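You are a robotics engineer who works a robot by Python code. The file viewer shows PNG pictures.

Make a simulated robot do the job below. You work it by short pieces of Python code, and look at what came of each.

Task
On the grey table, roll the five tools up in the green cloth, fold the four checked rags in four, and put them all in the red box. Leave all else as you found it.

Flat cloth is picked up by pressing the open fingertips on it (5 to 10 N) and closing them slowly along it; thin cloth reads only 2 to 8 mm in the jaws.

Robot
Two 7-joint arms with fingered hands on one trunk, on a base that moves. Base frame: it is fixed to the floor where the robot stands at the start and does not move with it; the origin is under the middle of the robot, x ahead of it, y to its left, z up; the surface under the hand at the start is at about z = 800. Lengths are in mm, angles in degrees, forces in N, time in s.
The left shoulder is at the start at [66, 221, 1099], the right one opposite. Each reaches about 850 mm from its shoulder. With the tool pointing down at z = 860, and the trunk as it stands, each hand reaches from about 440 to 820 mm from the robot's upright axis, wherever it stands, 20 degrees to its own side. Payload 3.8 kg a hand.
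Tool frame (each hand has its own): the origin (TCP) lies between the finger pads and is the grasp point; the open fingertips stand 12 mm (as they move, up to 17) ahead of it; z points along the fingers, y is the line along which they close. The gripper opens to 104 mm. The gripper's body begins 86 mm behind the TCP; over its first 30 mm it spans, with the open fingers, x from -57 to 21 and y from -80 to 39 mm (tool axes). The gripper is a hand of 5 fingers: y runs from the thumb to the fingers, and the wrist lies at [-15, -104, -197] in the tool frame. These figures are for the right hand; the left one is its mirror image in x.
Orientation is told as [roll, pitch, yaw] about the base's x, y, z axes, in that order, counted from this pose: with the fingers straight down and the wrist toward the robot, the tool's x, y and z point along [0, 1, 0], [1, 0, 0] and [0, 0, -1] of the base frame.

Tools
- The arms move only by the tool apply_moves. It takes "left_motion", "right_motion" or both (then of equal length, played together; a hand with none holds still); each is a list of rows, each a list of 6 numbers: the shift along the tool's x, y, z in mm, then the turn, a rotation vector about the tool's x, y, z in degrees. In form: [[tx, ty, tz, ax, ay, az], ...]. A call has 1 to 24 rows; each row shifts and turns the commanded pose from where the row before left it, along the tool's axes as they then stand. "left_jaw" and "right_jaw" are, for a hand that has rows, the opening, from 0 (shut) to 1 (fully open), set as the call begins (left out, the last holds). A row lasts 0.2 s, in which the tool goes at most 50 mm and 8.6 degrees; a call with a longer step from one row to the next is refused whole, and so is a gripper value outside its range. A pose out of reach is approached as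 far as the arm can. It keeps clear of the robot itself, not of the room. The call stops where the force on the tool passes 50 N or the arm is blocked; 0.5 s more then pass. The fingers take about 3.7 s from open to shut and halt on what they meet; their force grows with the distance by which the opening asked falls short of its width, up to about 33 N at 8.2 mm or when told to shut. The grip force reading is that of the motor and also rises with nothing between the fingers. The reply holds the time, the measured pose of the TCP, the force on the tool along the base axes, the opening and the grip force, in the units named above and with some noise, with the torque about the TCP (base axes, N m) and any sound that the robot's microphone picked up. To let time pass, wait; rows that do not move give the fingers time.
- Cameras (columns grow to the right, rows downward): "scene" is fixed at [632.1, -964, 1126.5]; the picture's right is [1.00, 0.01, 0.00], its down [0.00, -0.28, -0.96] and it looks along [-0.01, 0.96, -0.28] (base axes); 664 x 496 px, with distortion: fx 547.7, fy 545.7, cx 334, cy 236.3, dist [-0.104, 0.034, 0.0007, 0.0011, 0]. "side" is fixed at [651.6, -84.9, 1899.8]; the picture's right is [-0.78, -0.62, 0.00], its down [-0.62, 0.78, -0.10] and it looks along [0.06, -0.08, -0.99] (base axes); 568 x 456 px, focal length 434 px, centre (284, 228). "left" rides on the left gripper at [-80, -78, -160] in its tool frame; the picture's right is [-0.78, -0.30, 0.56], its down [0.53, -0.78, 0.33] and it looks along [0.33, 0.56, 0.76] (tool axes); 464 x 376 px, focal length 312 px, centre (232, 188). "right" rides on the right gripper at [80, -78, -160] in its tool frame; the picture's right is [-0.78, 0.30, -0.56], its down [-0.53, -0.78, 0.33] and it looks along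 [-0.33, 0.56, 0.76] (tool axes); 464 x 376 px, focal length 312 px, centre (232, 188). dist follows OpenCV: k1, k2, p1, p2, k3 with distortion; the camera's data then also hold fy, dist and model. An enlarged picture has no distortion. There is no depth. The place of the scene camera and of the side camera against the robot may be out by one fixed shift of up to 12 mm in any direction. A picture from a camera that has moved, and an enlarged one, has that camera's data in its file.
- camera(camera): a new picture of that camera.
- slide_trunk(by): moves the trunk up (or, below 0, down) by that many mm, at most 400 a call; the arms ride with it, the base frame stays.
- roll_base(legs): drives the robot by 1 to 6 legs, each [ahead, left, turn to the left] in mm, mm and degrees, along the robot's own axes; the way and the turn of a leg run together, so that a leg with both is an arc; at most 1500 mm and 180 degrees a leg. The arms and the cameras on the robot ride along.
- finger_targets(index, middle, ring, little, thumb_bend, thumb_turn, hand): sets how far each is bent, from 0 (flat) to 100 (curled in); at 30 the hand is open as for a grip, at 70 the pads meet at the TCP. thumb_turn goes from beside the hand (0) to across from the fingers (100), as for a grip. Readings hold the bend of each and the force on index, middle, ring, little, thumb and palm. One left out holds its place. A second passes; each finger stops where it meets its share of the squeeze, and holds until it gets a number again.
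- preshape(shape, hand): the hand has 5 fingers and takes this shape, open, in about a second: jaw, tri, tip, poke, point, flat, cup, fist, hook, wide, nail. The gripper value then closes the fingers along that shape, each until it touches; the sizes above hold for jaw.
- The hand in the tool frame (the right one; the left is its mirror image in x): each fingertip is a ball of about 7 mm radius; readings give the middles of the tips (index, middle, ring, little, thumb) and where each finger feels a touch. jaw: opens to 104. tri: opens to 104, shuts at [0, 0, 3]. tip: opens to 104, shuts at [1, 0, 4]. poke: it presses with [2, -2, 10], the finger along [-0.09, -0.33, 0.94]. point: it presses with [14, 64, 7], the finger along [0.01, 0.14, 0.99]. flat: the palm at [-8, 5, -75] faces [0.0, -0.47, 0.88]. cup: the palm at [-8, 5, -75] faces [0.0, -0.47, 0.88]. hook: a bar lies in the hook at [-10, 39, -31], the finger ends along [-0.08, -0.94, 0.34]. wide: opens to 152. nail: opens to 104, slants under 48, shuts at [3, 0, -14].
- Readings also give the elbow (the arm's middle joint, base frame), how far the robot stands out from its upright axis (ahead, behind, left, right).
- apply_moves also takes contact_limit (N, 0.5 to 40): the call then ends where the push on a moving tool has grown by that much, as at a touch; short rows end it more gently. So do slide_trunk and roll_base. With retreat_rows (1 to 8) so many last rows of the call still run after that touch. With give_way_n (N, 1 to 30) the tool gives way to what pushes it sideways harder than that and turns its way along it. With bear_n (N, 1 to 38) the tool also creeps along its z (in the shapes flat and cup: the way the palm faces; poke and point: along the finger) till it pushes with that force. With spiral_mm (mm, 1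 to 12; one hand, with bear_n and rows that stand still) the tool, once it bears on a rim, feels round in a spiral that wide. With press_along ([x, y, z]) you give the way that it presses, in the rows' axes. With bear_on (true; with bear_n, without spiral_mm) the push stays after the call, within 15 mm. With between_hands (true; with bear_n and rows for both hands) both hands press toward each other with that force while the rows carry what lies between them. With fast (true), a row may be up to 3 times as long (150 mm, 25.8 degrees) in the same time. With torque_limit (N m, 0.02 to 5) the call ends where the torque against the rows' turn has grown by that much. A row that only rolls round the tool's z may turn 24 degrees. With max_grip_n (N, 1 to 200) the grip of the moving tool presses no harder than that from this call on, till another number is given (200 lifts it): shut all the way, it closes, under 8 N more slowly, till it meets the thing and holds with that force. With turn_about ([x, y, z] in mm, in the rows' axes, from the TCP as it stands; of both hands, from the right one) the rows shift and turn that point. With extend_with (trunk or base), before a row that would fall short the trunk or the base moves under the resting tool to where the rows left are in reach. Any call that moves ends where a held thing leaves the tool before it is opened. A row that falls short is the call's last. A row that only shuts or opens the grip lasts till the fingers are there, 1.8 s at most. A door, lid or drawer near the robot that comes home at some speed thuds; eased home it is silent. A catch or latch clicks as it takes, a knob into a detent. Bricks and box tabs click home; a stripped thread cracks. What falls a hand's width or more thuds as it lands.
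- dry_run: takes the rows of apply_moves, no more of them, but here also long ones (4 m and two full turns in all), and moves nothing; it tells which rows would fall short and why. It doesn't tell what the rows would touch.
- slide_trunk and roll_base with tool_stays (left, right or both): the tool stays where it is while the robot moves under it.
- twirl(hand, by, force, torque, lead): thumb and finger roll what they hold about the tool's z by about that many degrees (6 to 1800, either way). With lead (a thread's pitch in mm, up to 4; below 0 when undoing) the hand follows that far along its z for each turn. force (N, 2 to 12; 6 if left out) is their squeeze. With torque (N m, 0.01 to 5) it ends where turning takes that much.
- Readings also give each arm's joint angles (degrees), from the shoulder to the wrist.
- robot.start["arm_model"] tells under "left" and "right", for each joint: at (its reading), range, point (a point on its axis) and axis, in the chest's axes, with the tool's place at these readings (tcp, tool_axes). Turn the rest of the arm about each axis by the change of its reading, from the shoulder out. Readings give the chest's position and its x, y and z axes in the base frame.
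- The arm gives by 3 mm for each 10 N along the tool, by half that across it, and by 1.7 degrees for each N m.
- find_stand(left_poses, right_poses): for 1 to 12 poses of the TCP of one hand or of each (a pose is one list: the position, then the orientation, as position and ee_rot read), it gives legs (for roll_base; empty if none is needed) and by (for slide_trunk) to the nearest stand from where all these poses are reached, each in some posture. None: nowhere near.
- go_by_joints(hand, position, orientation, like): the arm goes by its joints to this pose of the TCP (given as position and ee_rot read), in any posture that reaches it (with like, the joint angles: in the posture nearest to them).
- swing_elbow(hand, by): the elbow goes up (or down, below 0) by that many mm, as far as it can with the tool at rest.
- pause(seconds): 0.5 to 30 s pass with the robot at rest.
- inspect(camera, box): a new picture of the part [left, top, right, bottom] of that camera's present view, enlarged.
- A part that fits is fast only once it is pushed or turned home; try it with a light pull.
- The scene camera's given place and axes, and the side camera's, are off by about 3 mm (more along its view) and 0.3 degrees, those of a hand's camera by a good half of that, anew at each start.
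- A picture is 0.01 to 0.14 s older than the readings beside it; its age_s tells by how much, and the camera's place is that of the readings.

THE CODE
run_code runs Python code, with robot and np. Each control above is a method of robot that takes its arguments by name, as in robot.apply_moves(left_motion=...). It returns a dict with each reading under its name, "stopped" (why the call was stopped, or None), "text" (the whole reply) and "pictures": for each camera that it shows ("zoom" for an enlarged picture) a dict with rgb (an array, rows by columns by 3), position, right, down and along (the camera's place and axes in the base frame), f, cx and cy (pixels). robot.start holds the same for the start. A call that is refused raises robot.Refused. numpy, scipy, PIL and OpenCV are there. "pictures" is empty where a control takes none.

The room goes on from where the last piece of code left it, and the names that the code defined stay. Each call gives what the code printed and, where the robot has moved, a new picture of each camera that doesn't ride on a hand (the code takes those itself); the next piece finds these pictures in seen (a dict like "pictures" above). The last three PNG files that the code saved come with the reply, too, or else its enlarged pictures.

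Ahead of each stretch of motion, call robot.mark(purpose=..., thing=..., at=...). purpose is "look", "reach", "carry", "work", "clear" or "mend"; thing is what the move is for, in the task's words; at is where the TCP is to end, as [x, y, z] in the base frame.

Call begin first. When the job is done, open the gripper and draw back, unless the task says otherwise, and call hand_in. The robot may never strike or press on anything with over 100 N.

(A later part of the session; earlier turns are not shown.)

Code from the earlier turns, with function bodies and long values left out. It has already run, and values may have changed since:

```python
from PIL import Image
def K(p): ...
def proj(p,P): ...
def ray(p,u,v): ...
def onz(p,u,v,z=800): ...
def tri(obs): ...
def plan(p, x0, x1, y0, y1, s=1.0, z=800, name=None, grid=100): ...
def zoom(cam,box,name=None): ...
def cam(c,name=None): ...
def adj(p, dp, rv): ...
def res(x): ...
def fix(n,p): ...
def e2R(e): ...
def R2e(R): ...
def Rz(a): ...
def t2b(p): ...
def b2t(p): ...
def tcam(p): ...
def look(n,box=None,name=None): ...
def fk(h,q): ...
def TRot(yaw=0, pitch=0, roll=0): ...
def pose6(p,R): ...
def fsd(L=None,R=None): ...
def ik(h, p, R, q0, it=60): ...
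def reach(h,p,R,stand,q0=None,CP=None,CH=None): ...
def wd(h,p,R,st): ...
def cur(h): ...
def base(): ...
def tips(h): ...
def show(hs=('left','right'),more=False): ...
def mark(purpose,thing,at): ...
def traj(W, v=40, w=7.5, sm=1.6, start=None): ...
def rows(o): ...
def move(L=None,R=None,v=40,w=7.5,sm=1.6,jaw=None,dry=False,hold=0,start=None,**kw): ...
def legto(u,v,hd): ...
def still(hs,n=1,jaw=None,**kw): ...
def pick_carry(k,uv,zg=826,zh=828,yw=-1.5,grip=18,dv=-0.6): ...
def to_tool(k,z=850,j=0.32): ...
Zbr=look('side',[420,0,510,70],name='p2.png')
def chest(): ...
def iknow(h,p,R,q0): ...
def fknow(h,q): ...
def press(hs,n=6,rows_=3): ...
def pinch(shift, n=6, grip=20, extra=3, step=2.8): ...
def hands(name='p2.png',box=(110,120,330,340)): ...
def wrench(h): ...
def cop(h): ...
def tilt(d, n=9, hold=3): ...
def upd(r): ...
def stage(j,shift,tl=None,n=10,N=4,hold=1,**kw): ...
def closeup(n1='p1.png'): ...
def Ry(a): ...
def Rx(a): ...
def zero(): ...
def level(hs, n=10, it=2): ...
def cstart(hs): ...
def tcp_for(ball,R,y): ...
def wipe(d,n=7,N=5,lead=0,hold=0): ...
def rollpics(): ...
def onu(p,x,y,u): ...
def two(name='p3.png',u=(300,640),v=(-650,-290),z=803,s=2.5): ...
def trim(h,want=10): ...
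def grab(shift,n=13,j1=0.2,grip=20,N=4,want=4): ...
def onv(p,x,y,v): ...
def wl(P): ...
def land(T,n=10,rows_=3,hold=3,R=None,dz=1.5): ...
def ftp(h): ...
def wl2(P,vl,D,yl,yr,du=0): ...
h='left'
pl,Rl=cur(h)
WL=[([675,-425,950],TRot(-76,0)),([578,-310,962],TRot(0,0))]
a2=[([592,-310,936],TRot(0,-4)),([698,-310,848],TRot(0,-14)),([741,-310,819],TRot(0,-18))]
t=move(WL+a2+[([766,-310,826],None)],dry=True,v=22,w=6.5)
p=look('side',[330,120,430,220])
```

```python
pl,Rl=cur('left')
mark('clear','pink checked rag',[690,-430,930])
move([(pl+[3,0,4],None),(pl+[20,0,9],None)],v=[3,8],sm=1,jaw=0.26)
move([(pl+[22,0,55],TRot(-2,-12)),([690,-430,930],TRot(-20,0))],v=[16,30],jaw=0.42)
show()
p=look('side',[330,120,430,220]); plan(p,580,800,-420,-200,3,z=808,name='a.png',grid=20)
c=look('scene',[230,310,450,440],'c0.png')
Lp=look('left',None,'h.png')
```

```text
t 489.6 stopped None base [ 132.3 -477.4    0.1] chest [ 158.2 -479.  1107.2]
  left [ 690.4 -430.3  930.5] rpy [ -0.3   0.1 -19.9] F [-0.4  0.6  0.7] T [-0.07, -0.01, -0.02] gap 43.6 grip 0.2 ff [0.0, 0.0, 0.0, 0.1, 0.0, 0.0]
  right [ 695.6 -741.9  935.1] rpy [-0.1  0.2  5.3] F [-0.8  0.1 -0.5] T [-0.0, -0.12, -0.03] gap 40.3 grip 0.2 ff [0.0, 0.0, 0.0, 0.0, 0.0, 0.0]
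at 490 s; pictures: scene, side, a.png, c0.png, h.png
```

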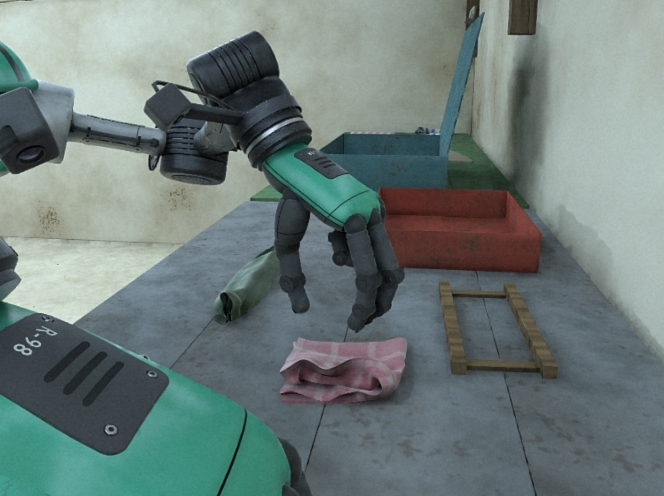

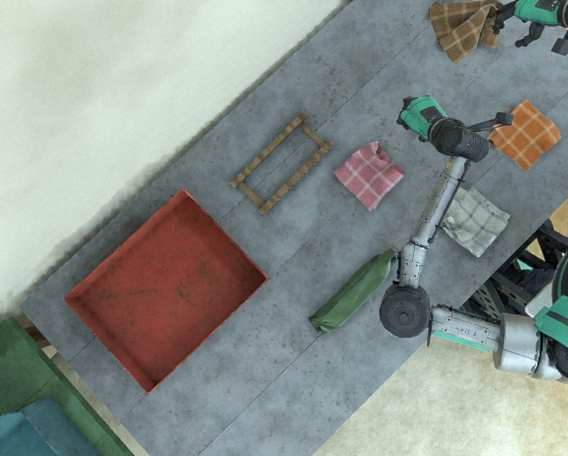

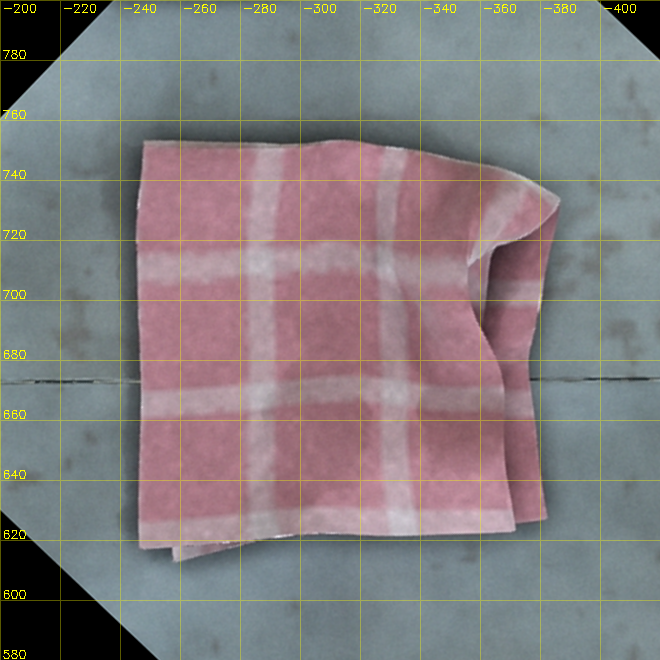

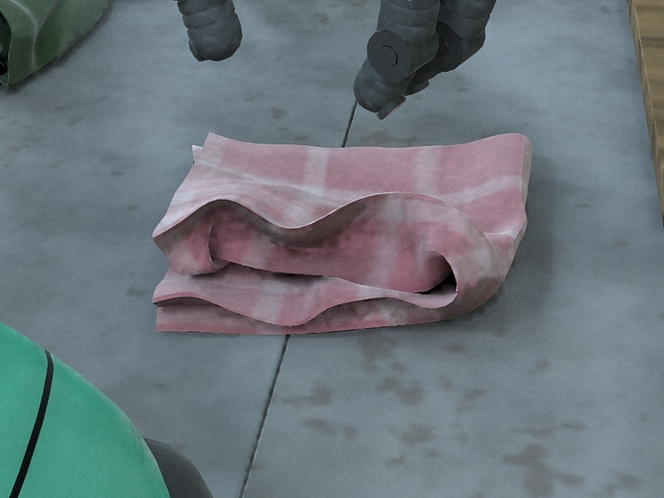

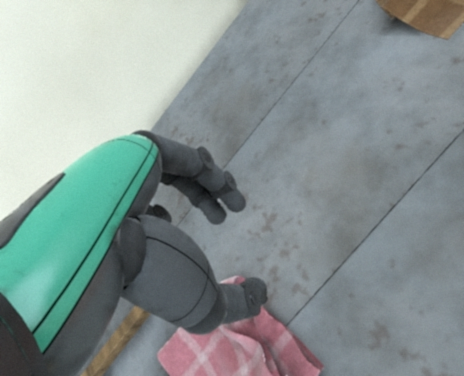

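```python
a=look('side',[424,0,508,68])
print(a['rgb'].shape)
zb=tcam(fix('side',Zbr)) if np.allclose(Zbr['position'][:2],[651.6,-84.9],atol=15) else Zbr
print(Zbr['position'],zb['position'])
A=plan(zb,680,930,-920,-660,3.6,z=812,name='a.png',grid=20)
Rp=look('right',[120,100,320,300],'b.png')
Image.fromarray(Zbr['rgb']).resize((1136,912),Image.LANCZOS).save('c.png')
```

```text
(456, 568, 3)
[ 652.7   16.4 1896.4] [ 652.7   16.4 1896.4]
at 490 s; pictures: a.png, b.png, c.png
```

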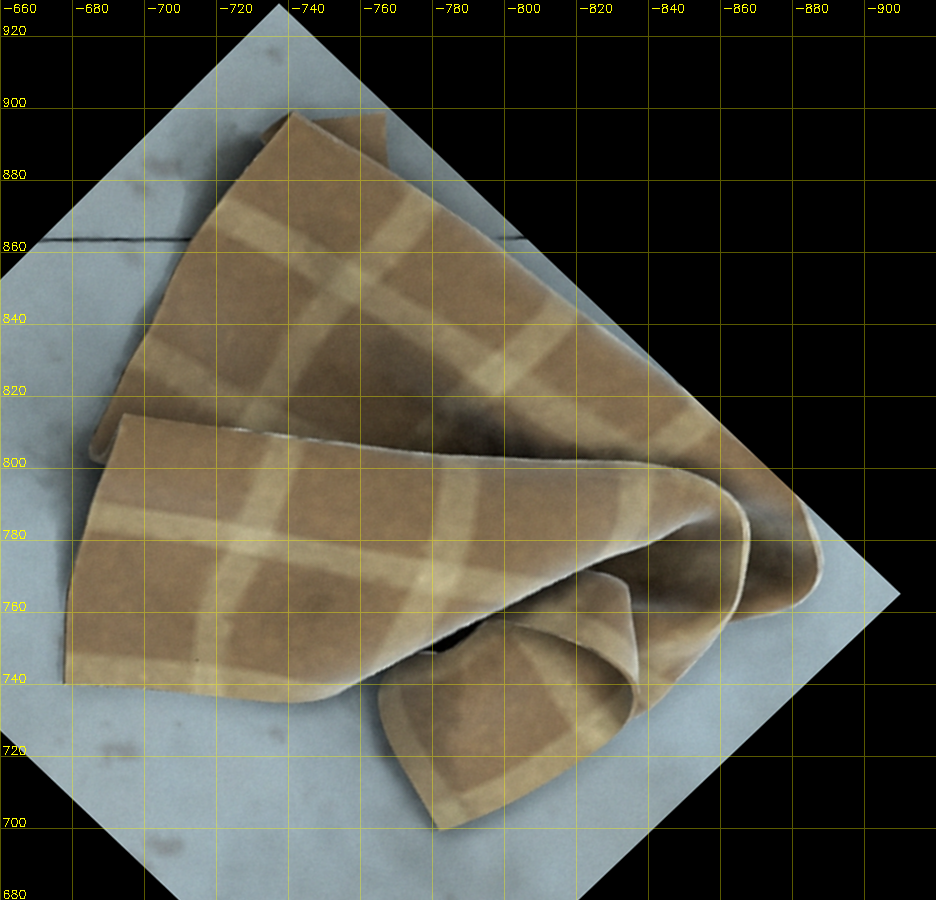

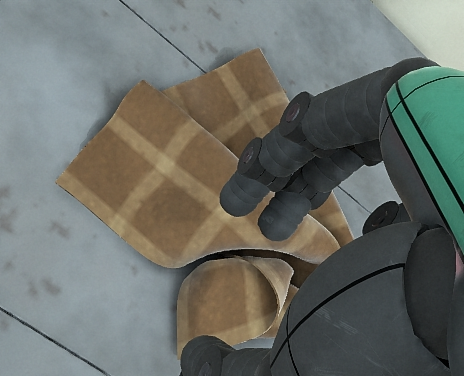

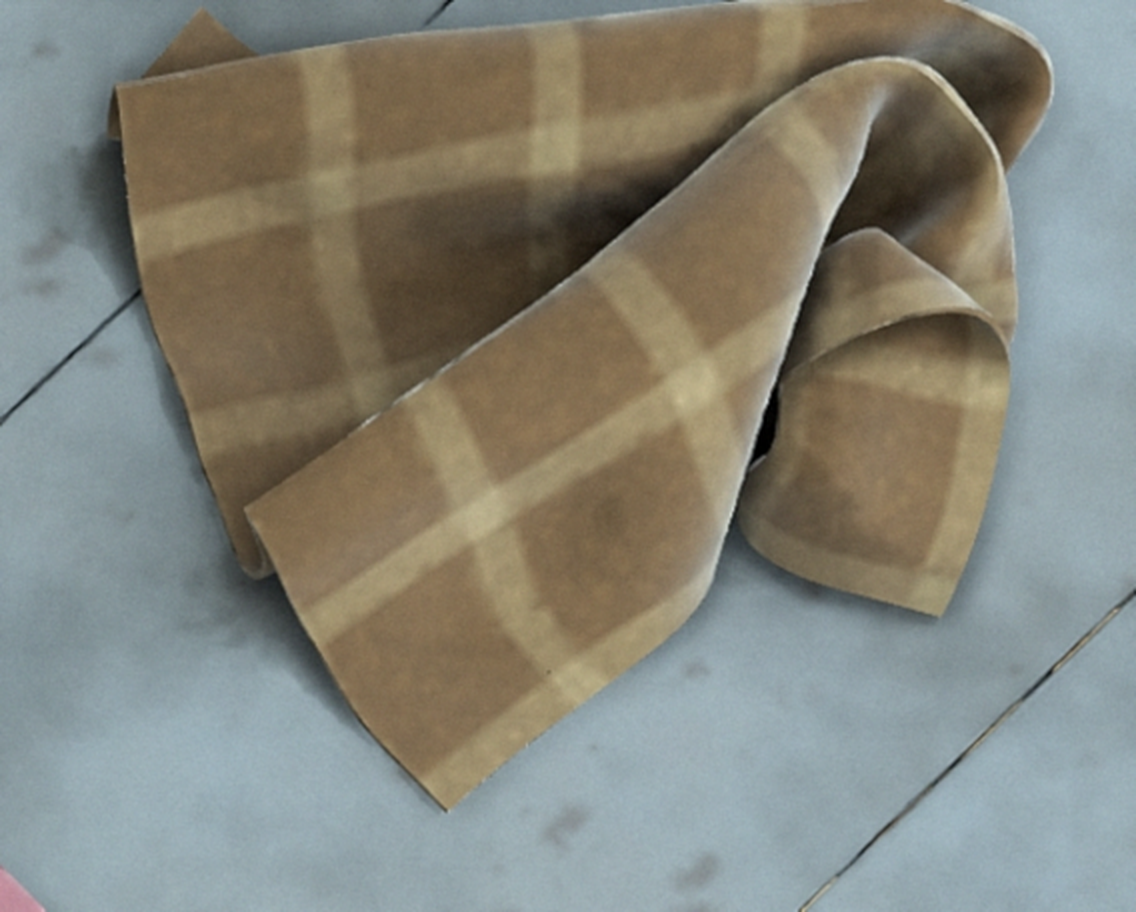

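```python
Rw=TRot(0,-20); f0=ftp('right'); print(f0)
pA=np.array([759,-701,811.])-Rw@f0
WR=[(pA+[-6,-4,50],Rw),(pA+[0,0,16],Rw)]
WL=[([665,-395,925],TRot(-15,0)),([660,-390,925],TRot(-15,0))]
t=move(WL+[WL[-1]],WR+[(pA+[-52,114,0],Rw)],dry=True,v=25)
if 'every row' in t:
    mark('reach','brown checked rag',pA)
    move(WL,WR,v=[26,14])
zero();show()
print(tips('right')[[0,1,4]])
Rp=look('right',[60,100,330,330],'h.png')
Rp=look('right'); plan(Rp,680,900,-860,-640,3.5,z=805,name='p3.png',grid=20)
```

```text
[ 0.  27.7  4. ]
12 rows: ['every row is in reach']
t 491.3 stopped None base [ 132.4 -477.4    0.1] chest [ 158.5 -478.8 1107.2]
  left [ 660.6 -389.9  925.6] rpy [  0.1   0.  -14.8] F [-0.1  0.6  0.4] T [-0.07, 0.01, -0.02] gap 43.6 grip 0.0 ff [0.1, 0.1, 0.0, 0.0, 0.0, 0.0]
  right [ 734.2 -701.1  840.3] rpy [-0.2 19.9 -0.1] F [-0.9 -0.2 -0.7] T [0.05, -0.12, 0.0] gap 40.3 grip 0.1 ff [0.0, 0.0, 0.0, 0.0, 0.0, 0.0]
[[ 758.5 -692.3  827.3]
 [ 759.4 -710.   827. ]
 [ 705.  -701.3  847.4]]
at 491 s; pictures: scene, side, h.png, p3.png
```

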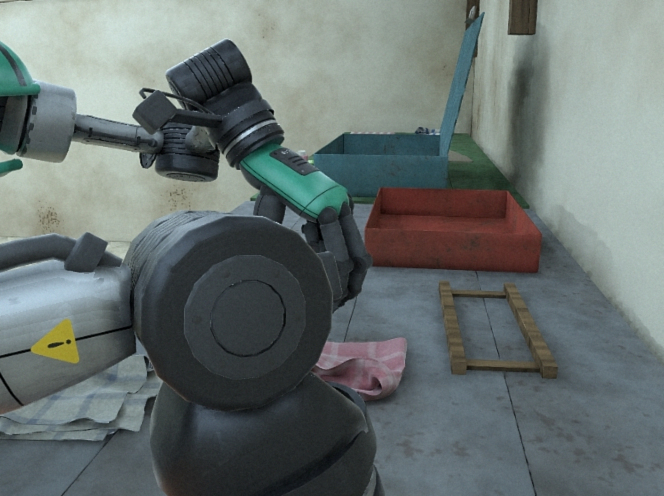

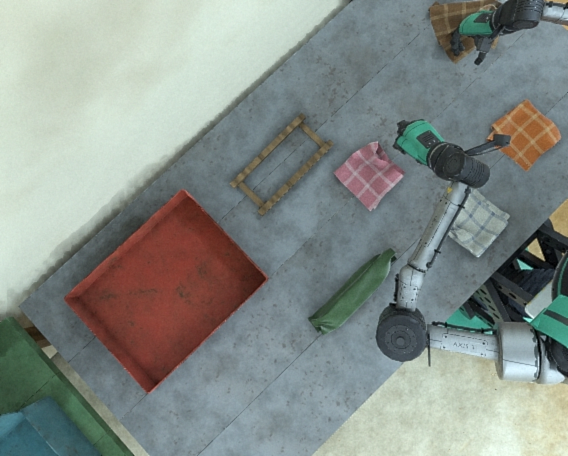

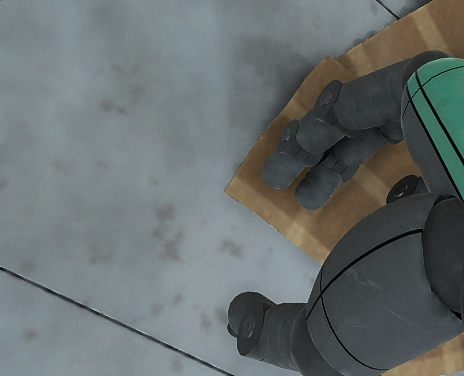

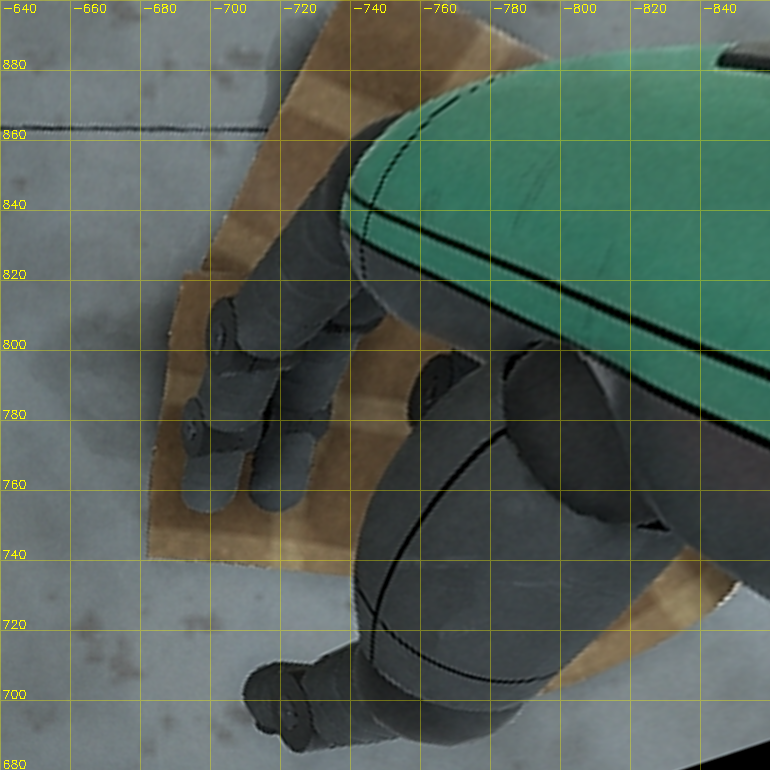

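```python
mark('work','brown checked rag',pA+[-48,110,0])
move(R=[(pA+[-1,0,1.0],Rw)],v=8,sm=1)
wipe({'right':[-48,110,0]},n=4,N=10,lead=2)
print(tips('right')[[0,1,4]],cop('right'))
p=look('side',[420,0,530,110],'a.png')
plan(p,640,920,-900,-540,2.6,z=806,name='p3.png',grid=20)
Lp=look('left',None,'h.png')
```

```text
t 495.0 stopped None base [ 132.4 -477.4    0.1] chest [ 157.8 -478.7 1107.3]
  right [ 687.3 -591.9  824.4] rpy [ 0.2 19.8 -0.1] F [-0.1 -1.6  5.7] T [0.05, -0.3, -0.05] gap 41.3 grip 0.2 ff [0.1, 0.0, 0.1, 0.1, 0.0, 0.1]
[[ 711.5 -583.1  811.5]
 [ 712.4 -600.8  811.1]
 [ 658.  -592.1  831.4]] (np.float64(6.4), array([ 1., 25.]))
at 495 s; pictures: scene, side, a.png, p3.png, h.png
```

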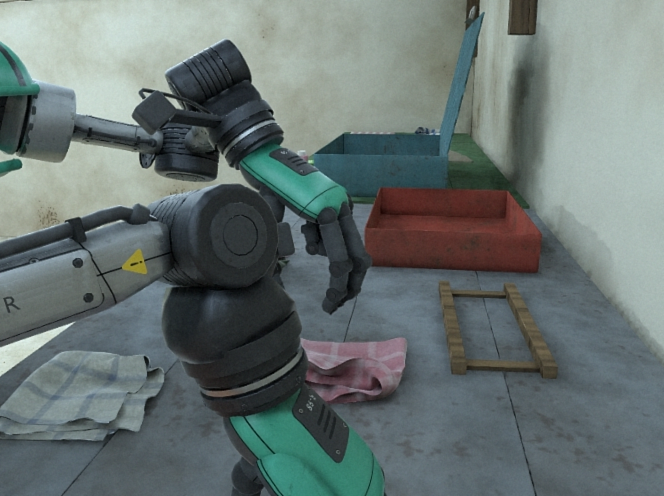

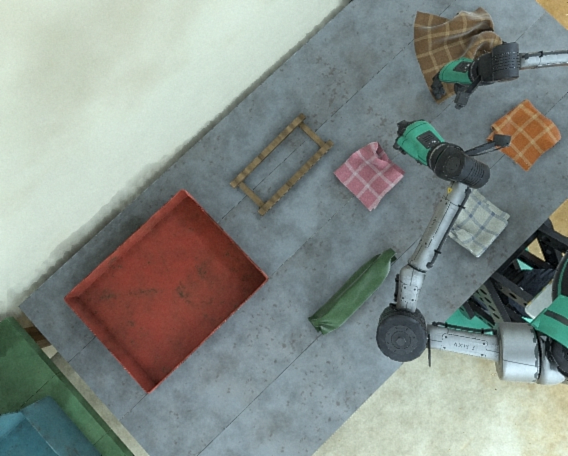

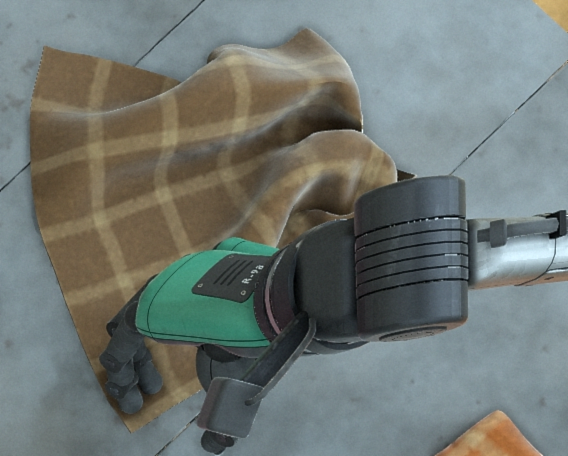

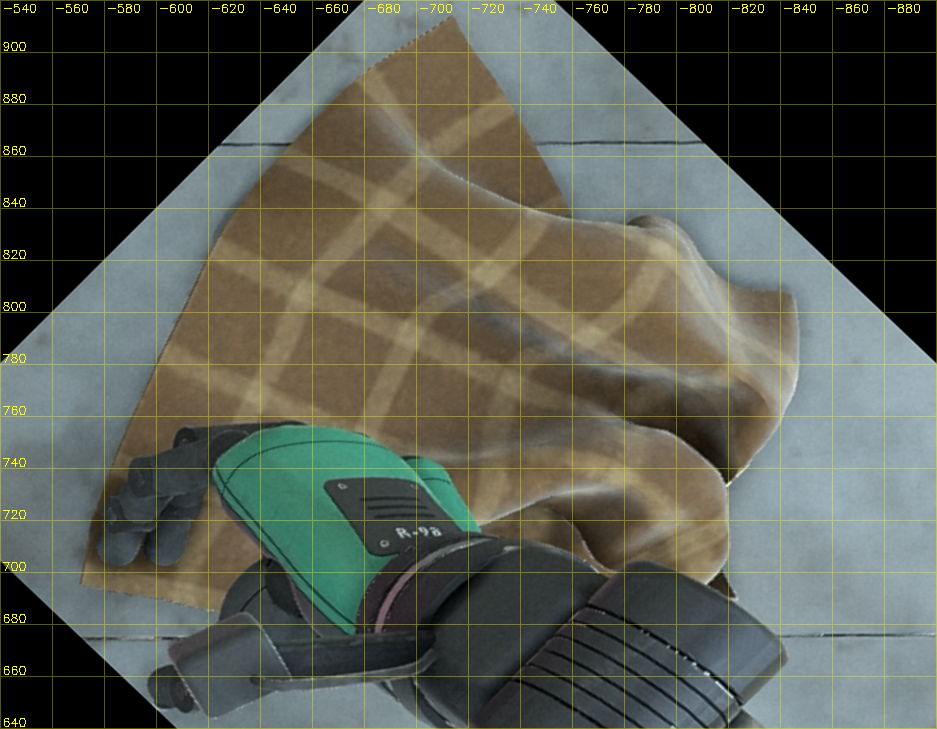

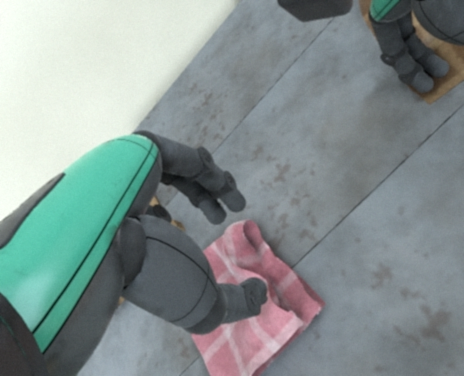

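```python
pr,Rr=cur('right')
WR=[(pr+[-4,-3,45],None),([655,-800,915],TRot(8,0))]
WL=[([672,-410,920],None),([700,-575,885],TRot(-20,0))]
t=move(WL,WR,dry=True,v=25)
if 'every row' in t:
    mark('reach','brown checked rag',[655,-800,915])
    move(WL,WR,v=[16,28],start=cstart(['right']),jaw=0.46)
zero();show()
p=look('side',[420,0,530,110],'a.png')
Lp=look('left');Rp=look('right')
Image.fromarray(np.hstack([Lp['rgb'],Rp['rgb']])).resize((1856,752),Image.LANCZOS).save('h.png')
plan(p,620,920,-900,-540,2.6,z=806,name='p3.png',grid=20)
```

```text
12 rows: ['every row is in reach']
t 498.1 stopped None base [ 132.4 -477.3    0.1] chest [ 158.2 -479.  1107.6]
  left [ 700.  -575.1  884.9] rpy [ -0.1  -0.  -20.2] F [-0.3  0.7  0.6] T [-0.07, -0.0, -0.02] gap 47.1 grip 0.0 ff [0.0, 0.0, 0.0, 0.0, 0.0, 0.0]
  right [ 653.8 -799.3  917. ] rpy [-0.   0.5  8.1] F [-0.8  0.4  0. ] T [-0.05, -0.09, -0.05] gap 47.8 grip 0.0 ff [0.0, 0.0, 0.1, 0.0, 0.0, 0.0]
at 498 s; pictures: scene, side, a.png, h.png, p3.png
```

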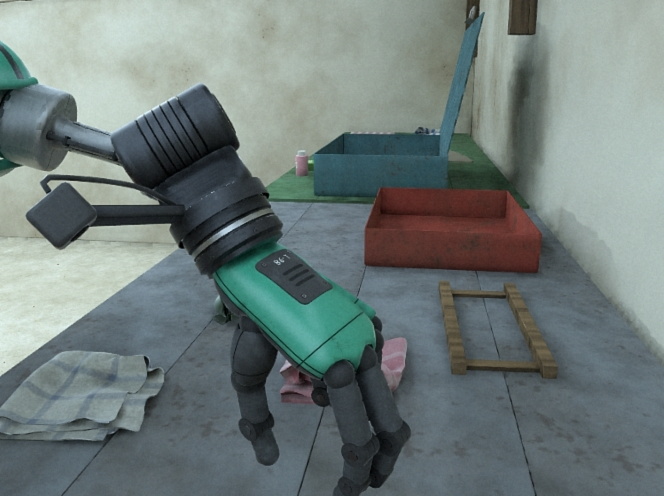

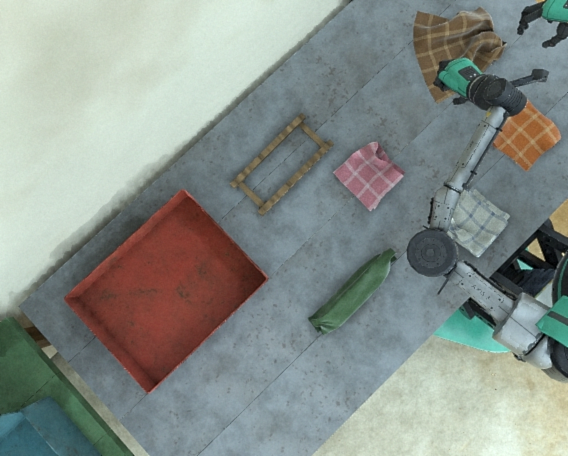

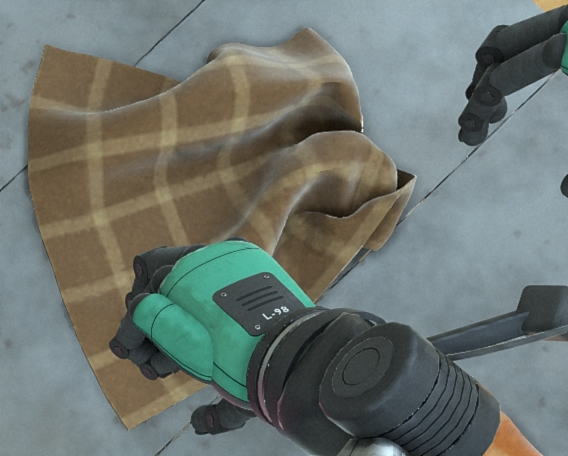

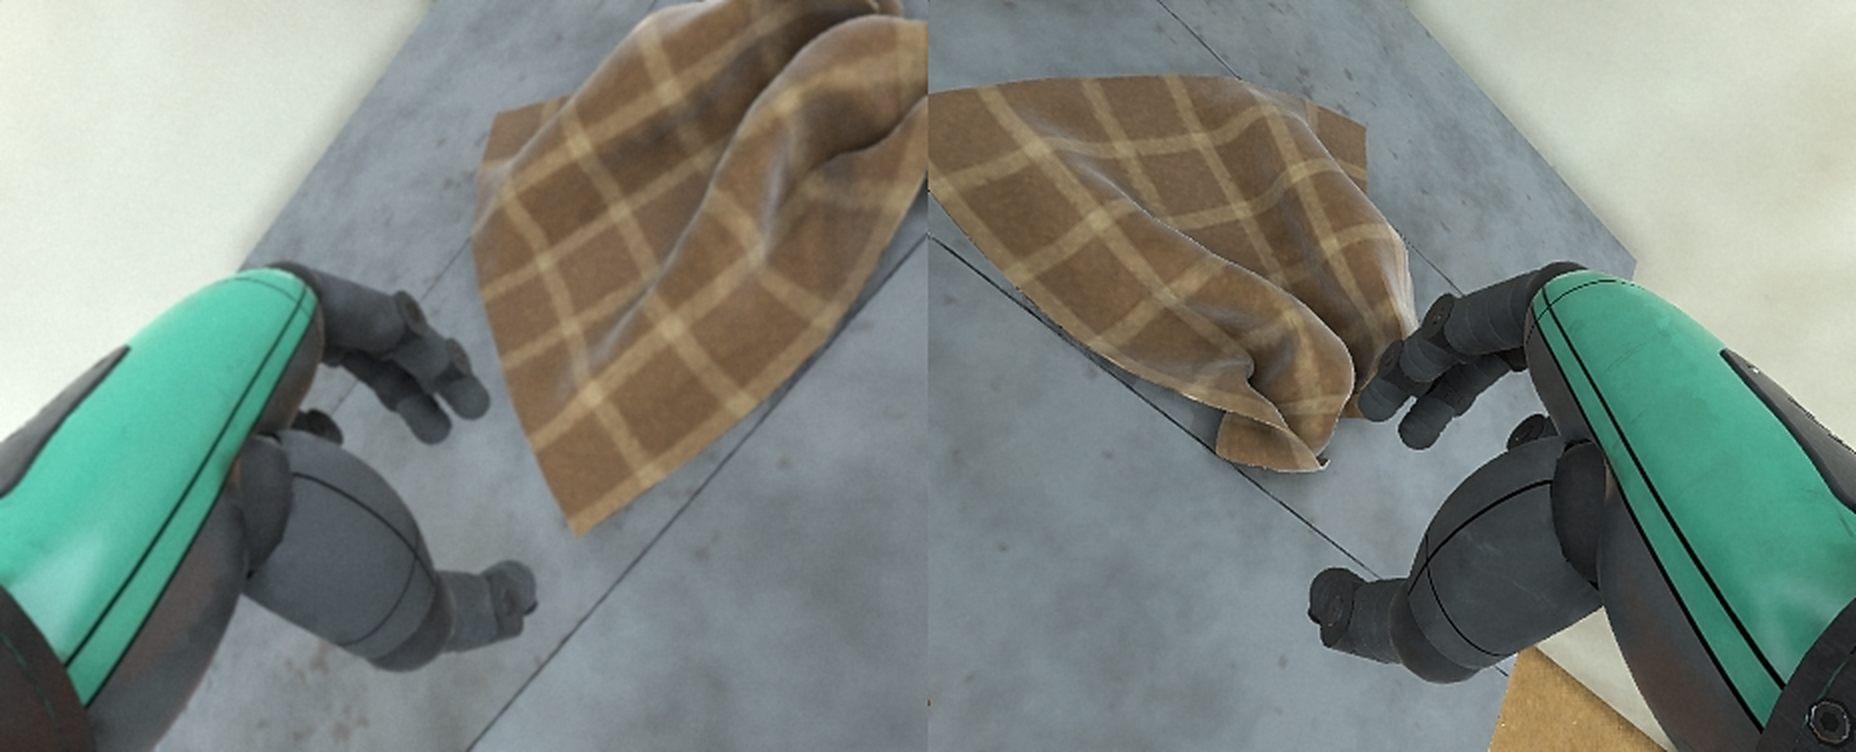

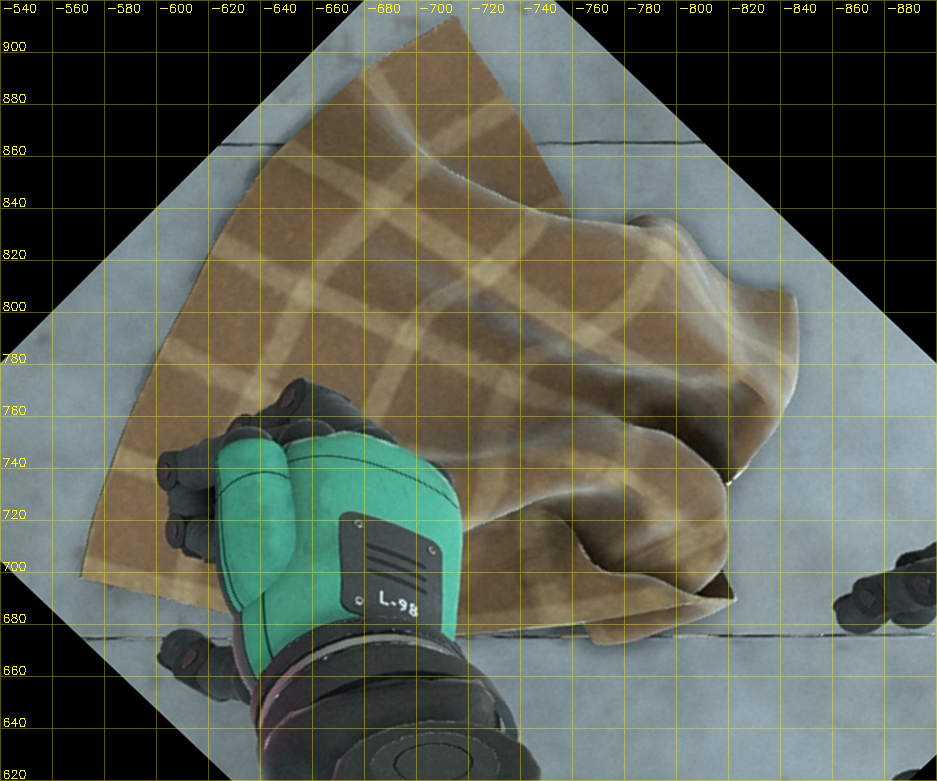

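```python
Rz_=look('right',[110,150,230,250],'b.png')
Sz=look('side',[480,22,512,58],'a.png')
Image.fromarray(Rz_['rgb']).resize((1100,891),Image.LANCZOS).save('b.png')
Image.fromarray(Sz['rgb']).resize((1136,912),Image.LANCZOS).save('a.png')
Lz=look('left',[364,0,464,120]); Image.fromarray(Lz['rgb']).resize((928,752),Image.LANCZOS).save('c.png')
```

```text
at 498 s; pictures: b.png, a.png, c.png
```

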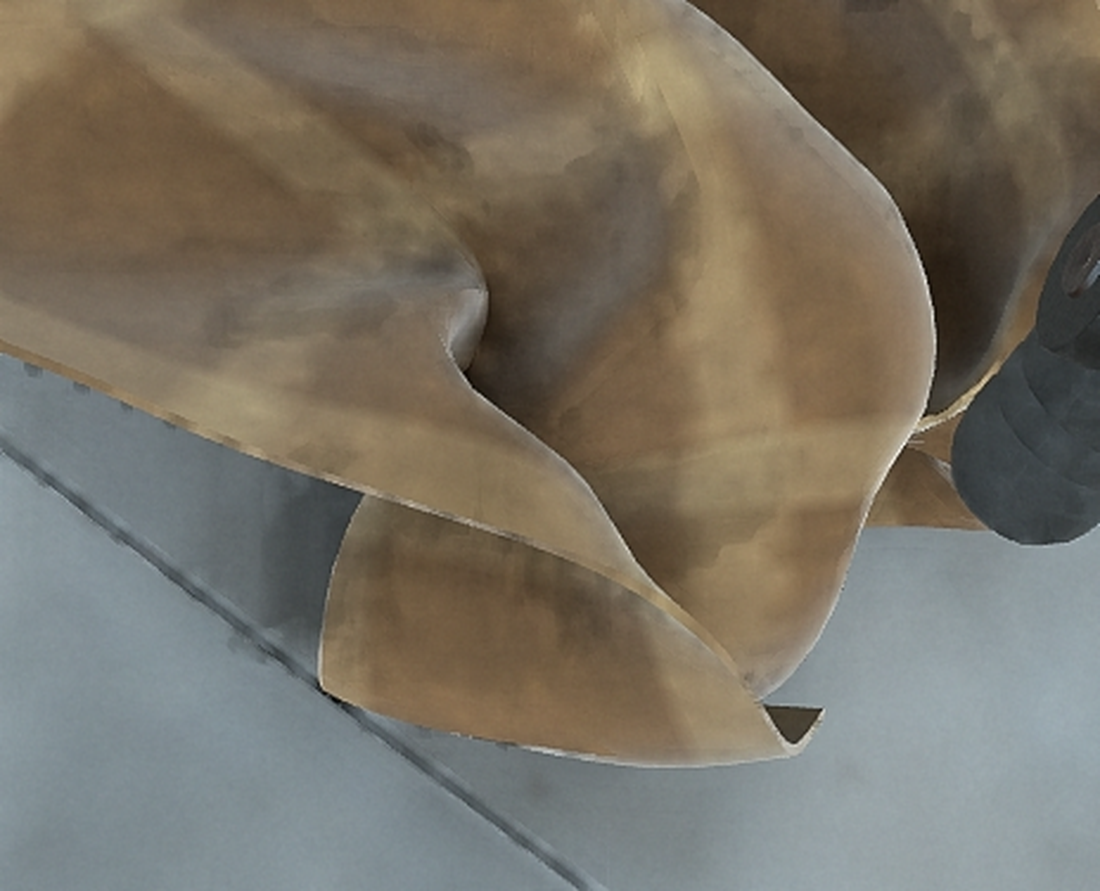

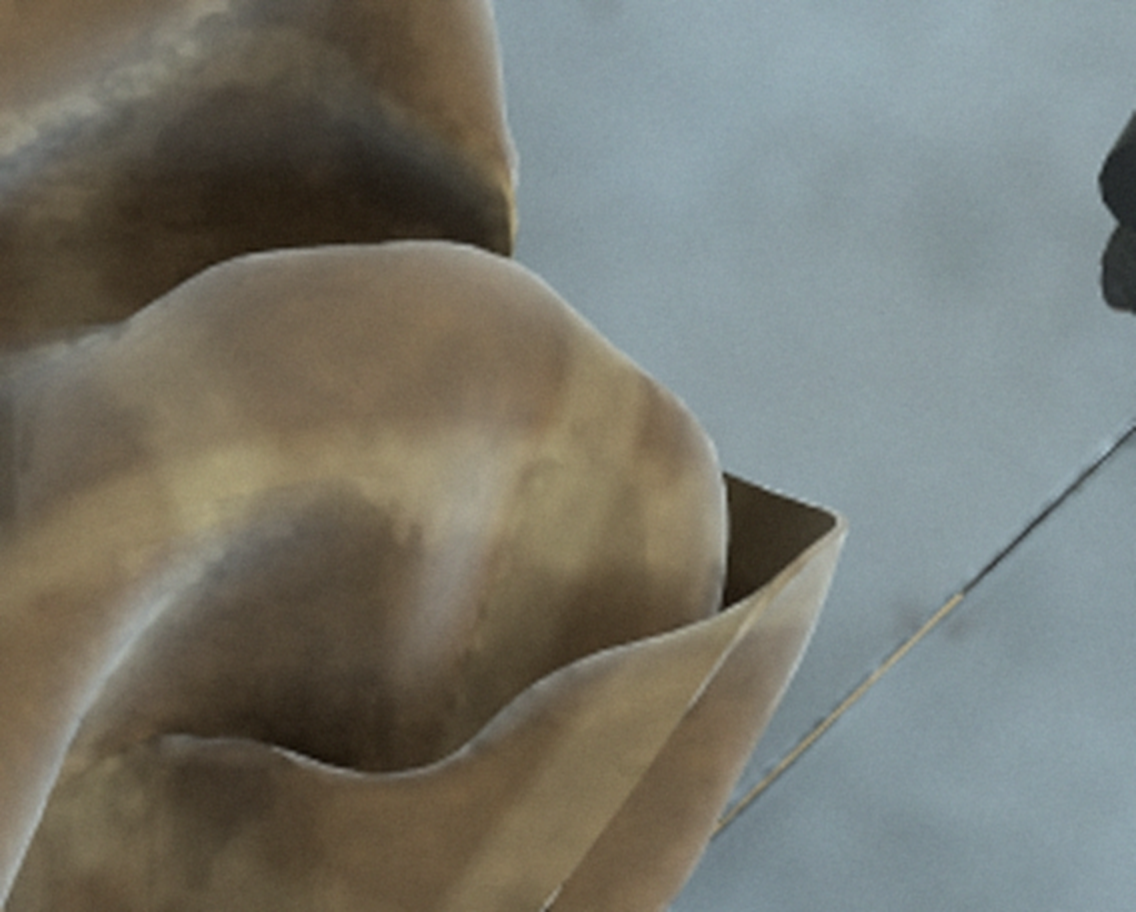

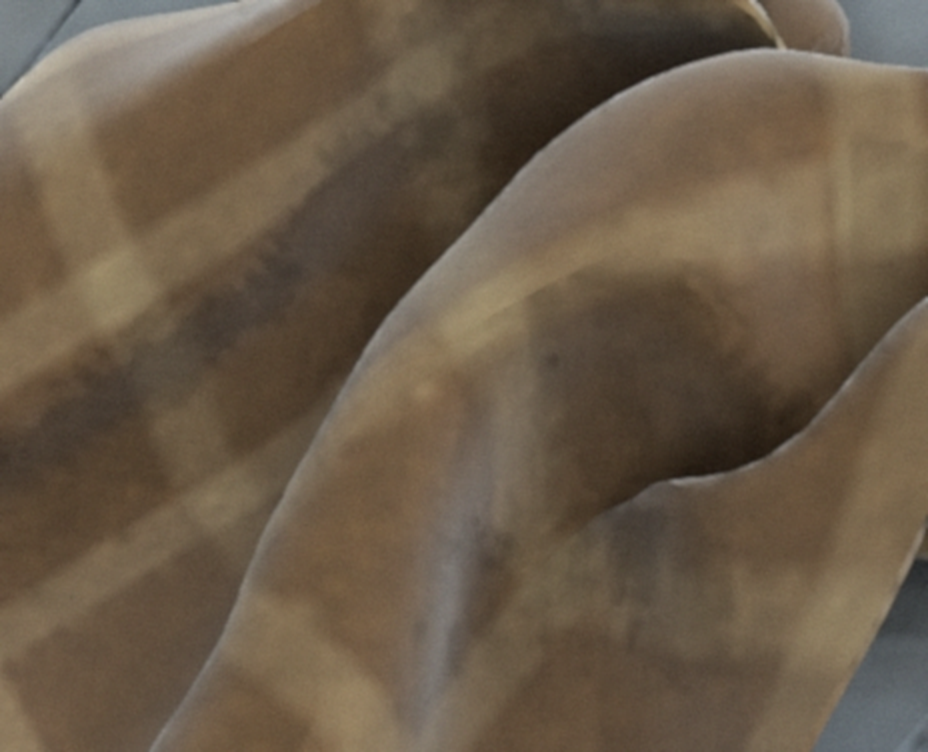

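```python
k=464/1100
print('tip',tri([(Rz_,795*k,752*k),(Sz,420,260)]))
print('end',tri([(Rz_,823*k,710*k),(Sz,362,236)]))
print('fold',onz(Rz_,322*k,688*k,812))
# edge: intersect rays of the right camera with the side camera's edge line
e_s=[(745/2,615/2),(690/2,705/2),(560/2,885/2)]
for (x,y) in e_s:
    d=ray(Sz,x,y); o=np.array(Sz['position'])
    print([(z,np.round(o+d*(z-o[2])/d[2],0)[:2].tolist(),np.round(proj(Rz_,o+d*(z-o[2])/d[2])/k).tolist()) for z in (815,825,835,845)])
# hump behind
for (x,y) in [(520/2,420/2),(400/2,250/2),(720/2,520/2)]:
    d=ray(Sz,x,y); o=np.array(Sz['position'])
    print('hump',[(z,np.round(o+d*(z-o[2])/d[2],0)[:2].tolist(),np.round(proj(Rz_,o+d*(z-o[2])/d[2])/k).tolist()) for z in (825,835,845,855)])
plan(Lp,660,820,-720,-540,4,z=803,name='p3.png',grid=20)
```

```text
tip (array([ 689.2, -805.6,  829.5]), [array([-4.8,  1.1]), array([ 1.3, -6.3])])
end (array([ 701.3, -809.6,  817.7]), [array([-3.7,  0.7]), array([ 1.1, -5. ])])
fold [ 672.4 -766.5  812. ]
[(815, [689.0, -801.0], [684.0, 762.0]), (825, [688.0, -793.0], [668.0, 700.0]), (835, [688.0, -786.0], [651.0, 632.0]), (845, [688.0, -778.0], [633.0, 560.0])]
[(815, [686.0, -790.0], [587.0, 719.0]), (825, [685.0, -782.0], [569.0, 654.0]), (835, [685.0, -775.0], [549.0, 585.0]), (845, [685.0, -768.0], [528.0, 510.0])]
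[(815, [682.0, -766.0], [382.0, 609.0]), (825, [681.0, -759.0], [358.0, 539.0]), (835, [681.0, -752.0], [331.0, 464.0]), (845, [681.0, -744.0], [303.0, 383.0])]
hump [(825, [719.0, -792.0], [799.0, 473.0]), (835, [718.0, -784.0], [786.0, 404.0]), (845, [717.0, -777.0], [773.0, 331.0]), (855, [717.0, -769.0], [758.0, 251.0])]
hump [(825, [740.0, -796.0], [917.0, 361.0]), (835, [739.0, -789.0], [908.0, 292.0]), (845, [738.0, -781.0], [898.0, 219.0]), (855, [737.0, -774.0], [887.0, 141.0])]
hump [(825, [697.0, -799.0], [752.0, 666.0]), (835, [697.0, -791.0], [737.0, 600.0]), (845, [696.0, -784.0], [722.0, 528.0]), (855, [696.0, -776.0], [705.0, 452.0])]
at 498 s; pictures: p3.png
```

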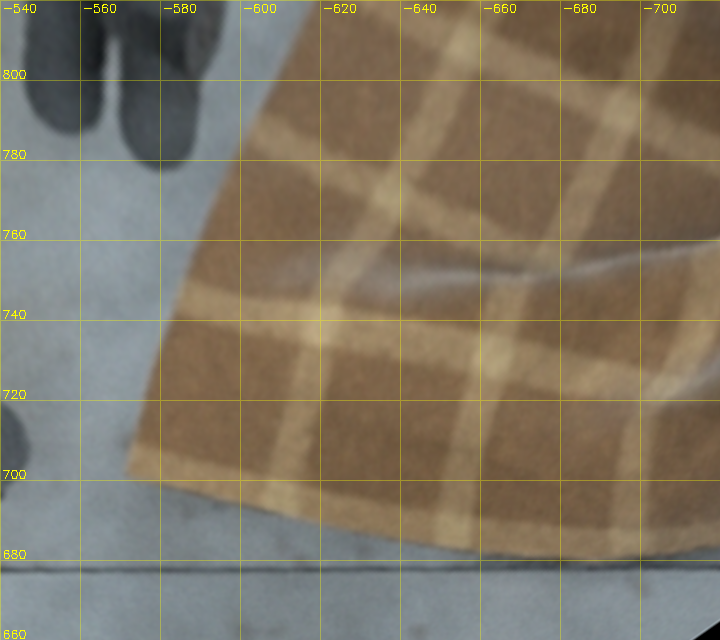

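```python
RL=TRot(-12,-0.3); RRt=TRot(15,0)
WL=[([730,-611,850],RL),([732,-613,830],RL)]
WR=[([684,-791,868],RRt),([685,-790,848],RRt)]
t=move(WL,WR,dry=True,v=25)
if 'every row' in t:
    mark('reach','brown checked rag',[686,-790,820])
    move(WL,WR,v=[20,12],jaw={'right':0.26})
zero();show()
print(tips('right')[[0,1,4]])
Rz_=look('right',[120,170,320,330],'b.png')
Lp=look('left'); plan(Lp,660,820,-720,-540,4,z=803,name='p3.png',grid=20)
Sz=look('side',[465,5,525,70],'a.png')
```

```text
5 rows: ['every row is in reach']
t 500.5 stopped None base [ 132.4 -477.4    0.1] chest [ 158.2 -479.  1107.5]
  left [ 732.2 -612.7  830. ] rpy [  0.    0.4 -11.9] F [-0.5  0.9  0.8] T [-0.11, -0.02, -0.04] gap 47.1 grip 0.1 ff [0.0, 0.0, 0.0, 0.0, 0.0, 0.0]
  right [ 685.5 -789.8  848.2] rpy [-0.  -0.1 14.9] F [-0.3 -0.3 -0.3] T [0.06, -0.05, 0.01] gap 25.4 grip 0.2 ff [0.0, 0.0, 0.0, 0.0, 0.1, 0.0]
[[ 702.5 -777.5  844.3]
 [ 707.9 -792.5  844.6]
 [ 665.5 -795.3  844.2]]
at 501 s; pictures: scene, side, b.png, p3.png, a.png
```

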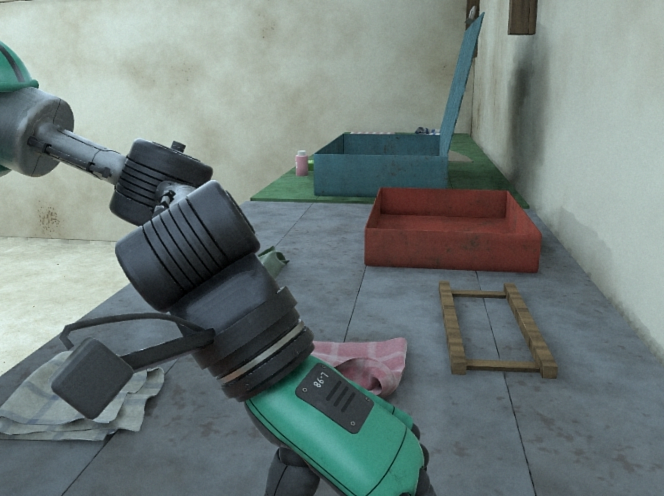

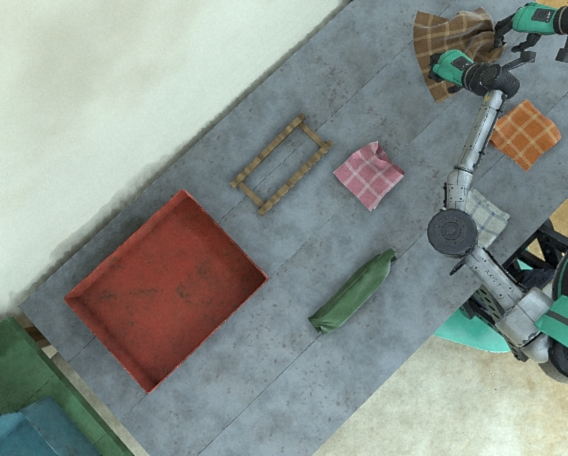

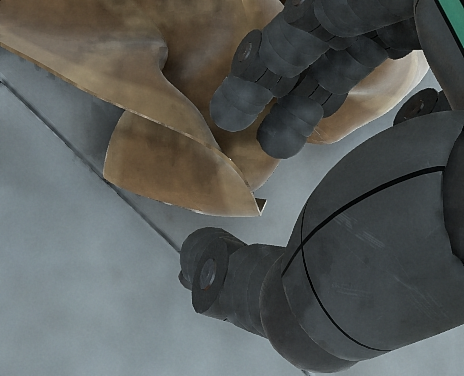

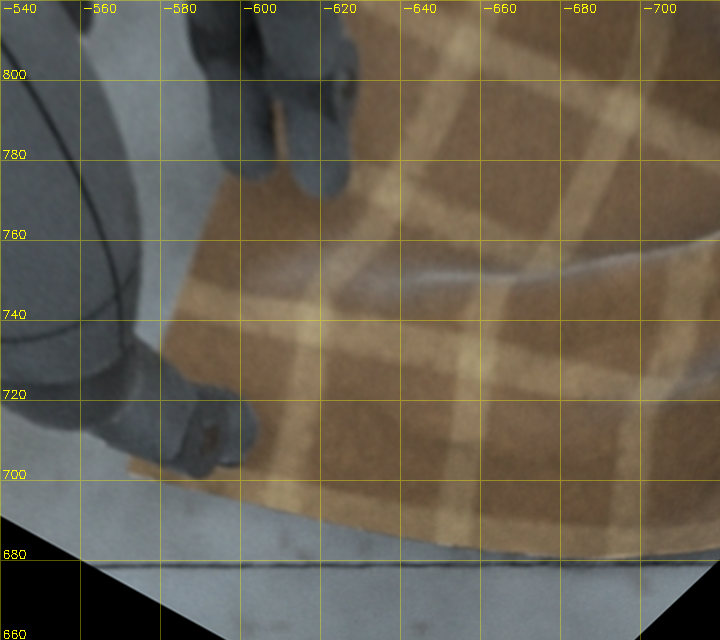

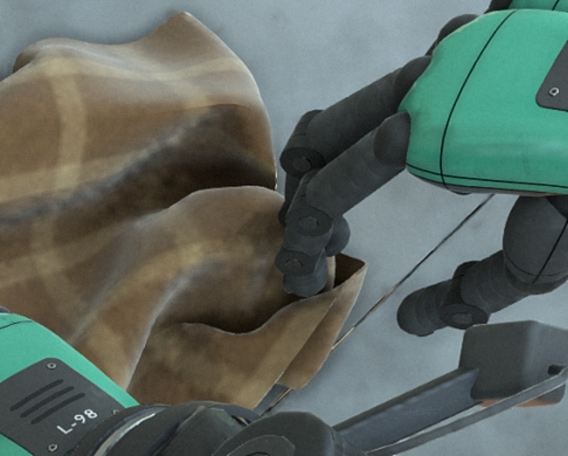

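```python
move(R=[([684,-787,820],None)],v=9,sm=1)
a=look('right',[120,170,320,330])
move(R=[([688,-786,820],None)],v=1,sm=1,jaw=0,max_grip_n=20,hold=2)
show('right')
b=look('right',[120,170,320,330])
mark('reach','brown checked rag',[733,-614,811])
h='left'
land({h:[733,-614]},n=8,rows_=2)
d={h:trim(h,4)}
stage(0.2,{h:[-14,3,0]},d,n=9,N=4,hold=0)
c=look('left',[150,150,370,330])
stage(0,{h:[-3,0,0]},n=6,N=2,hold=2,max_grip_n=20)
e=look('left',[150,150,370,330])
Image.fromarray(np.vstack([np.hstack([a['rgb'],b['rgb']]),np.hstack([c['rgb'],e['rgb']])])).save('h.png')
show()
```

```text
t 505.2 stopped None base [ 132.3 -477.4    0.1] chest [ 157.8 -479.  1107.2]
  right [ 687.6 -786.4  822.2] rpy [-0.  -0.3 14.8] F [-1.5 -1.3  5.4] T [0.06, -0.13, -0.01] gap 0.0 grip 19.9 ff [0.0, 0.0, 0.1, 0.1, 0.0, 0.1]
t 506.8 stopped None base [ 132.4 -477.3    0.1] chest [ 156.9 -478.5 1107.1]
  left [ 733.2 -613.8  811. ] rpy [ -0.1   0.2 -11.9] F [-0.3  1.6  9.2] T [-0.08, -0.02, -0.02] gap 46.1 grip 0.1 ff [0.0, 0.0, 0.1, 0.0, 0.0, 0.0]
left (np.float64(8.4), array([ 4., -0.])) [[761.2, -628.8, 805.5], [765.7, -610.4, 806.9], [703.2, -607.2, 808.2]]
  press left 8.4 [ 4. -0.] z 811.0 ff [0.0, 0.0, 0.1, 0.0, 0.0, 0.0] trim -0.06
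t 508.1 stopped None base [ 132.4 -477.4    0.1] chest [ 157.4 -478.7 1107.3]
  left [ 719.7 -611.6  808.5] rpy [ -0.1   0.1 -11.9] F [0.9 0.7 5. ] T [-0.1, -0.0, -0.03] gap 16.2 grip 6.4 ff [0.0, 0.0, 0.0, 0.0, 0.1, 0.0]
left (np.float64(4.2), array([ 1., -3.])) None [[-8.3, 9.2, 1.9], [9.4, 10.3, 0.7], [-1.5, -5.7, -0.6]]
t 510.1 stopped None base [ 132.4 -477.4    0.1] chest [ 157.3 -478.8 1107.4]
  left [ 716.6 -611.2  810. ] rpy [ -0.2   0.  -11.9] F [1.1 0.4 7. ] T [-0.16, -0.04, -0.04] gap 3.6 grip 20.2 ff [0.0, 0.0, 0.1, 0.0, 0.0, 0.1]
left (np.float64(6.2), array([-6.,  6.])) None [[-7.5, 7.0, 2.9], [9.0, 5.6, 3.1], [-0.7, -7.9, 2.0]]
t 510.1 stopped None base [ 132.4 -477.4    0.1] chest [ 157.3 -478.8 1107.4]
  left [ 716.6 -611.2  810. ] rpy [ -0.2   0.  -11.9] F [1.1 0.4 7. ] T [-0.16, -0.04, -0.04] gap 3.6 grip 20.2 ff [0.0, 0.0, 0.1, 0.0, 0.0, 0.1]
  right [ 687.5 -786.3  822.3] rpy [ 0.  -0.3 14.9] F [-1.6 -0.9  4.8] T [0.08, -0.14, -0.01] gap 0.0 grip 20.0 ff [0.0, 0.1, 0.0, 0.0, 0.0, 0.1]
at 510 s; pictures: scene, side, h.png
```

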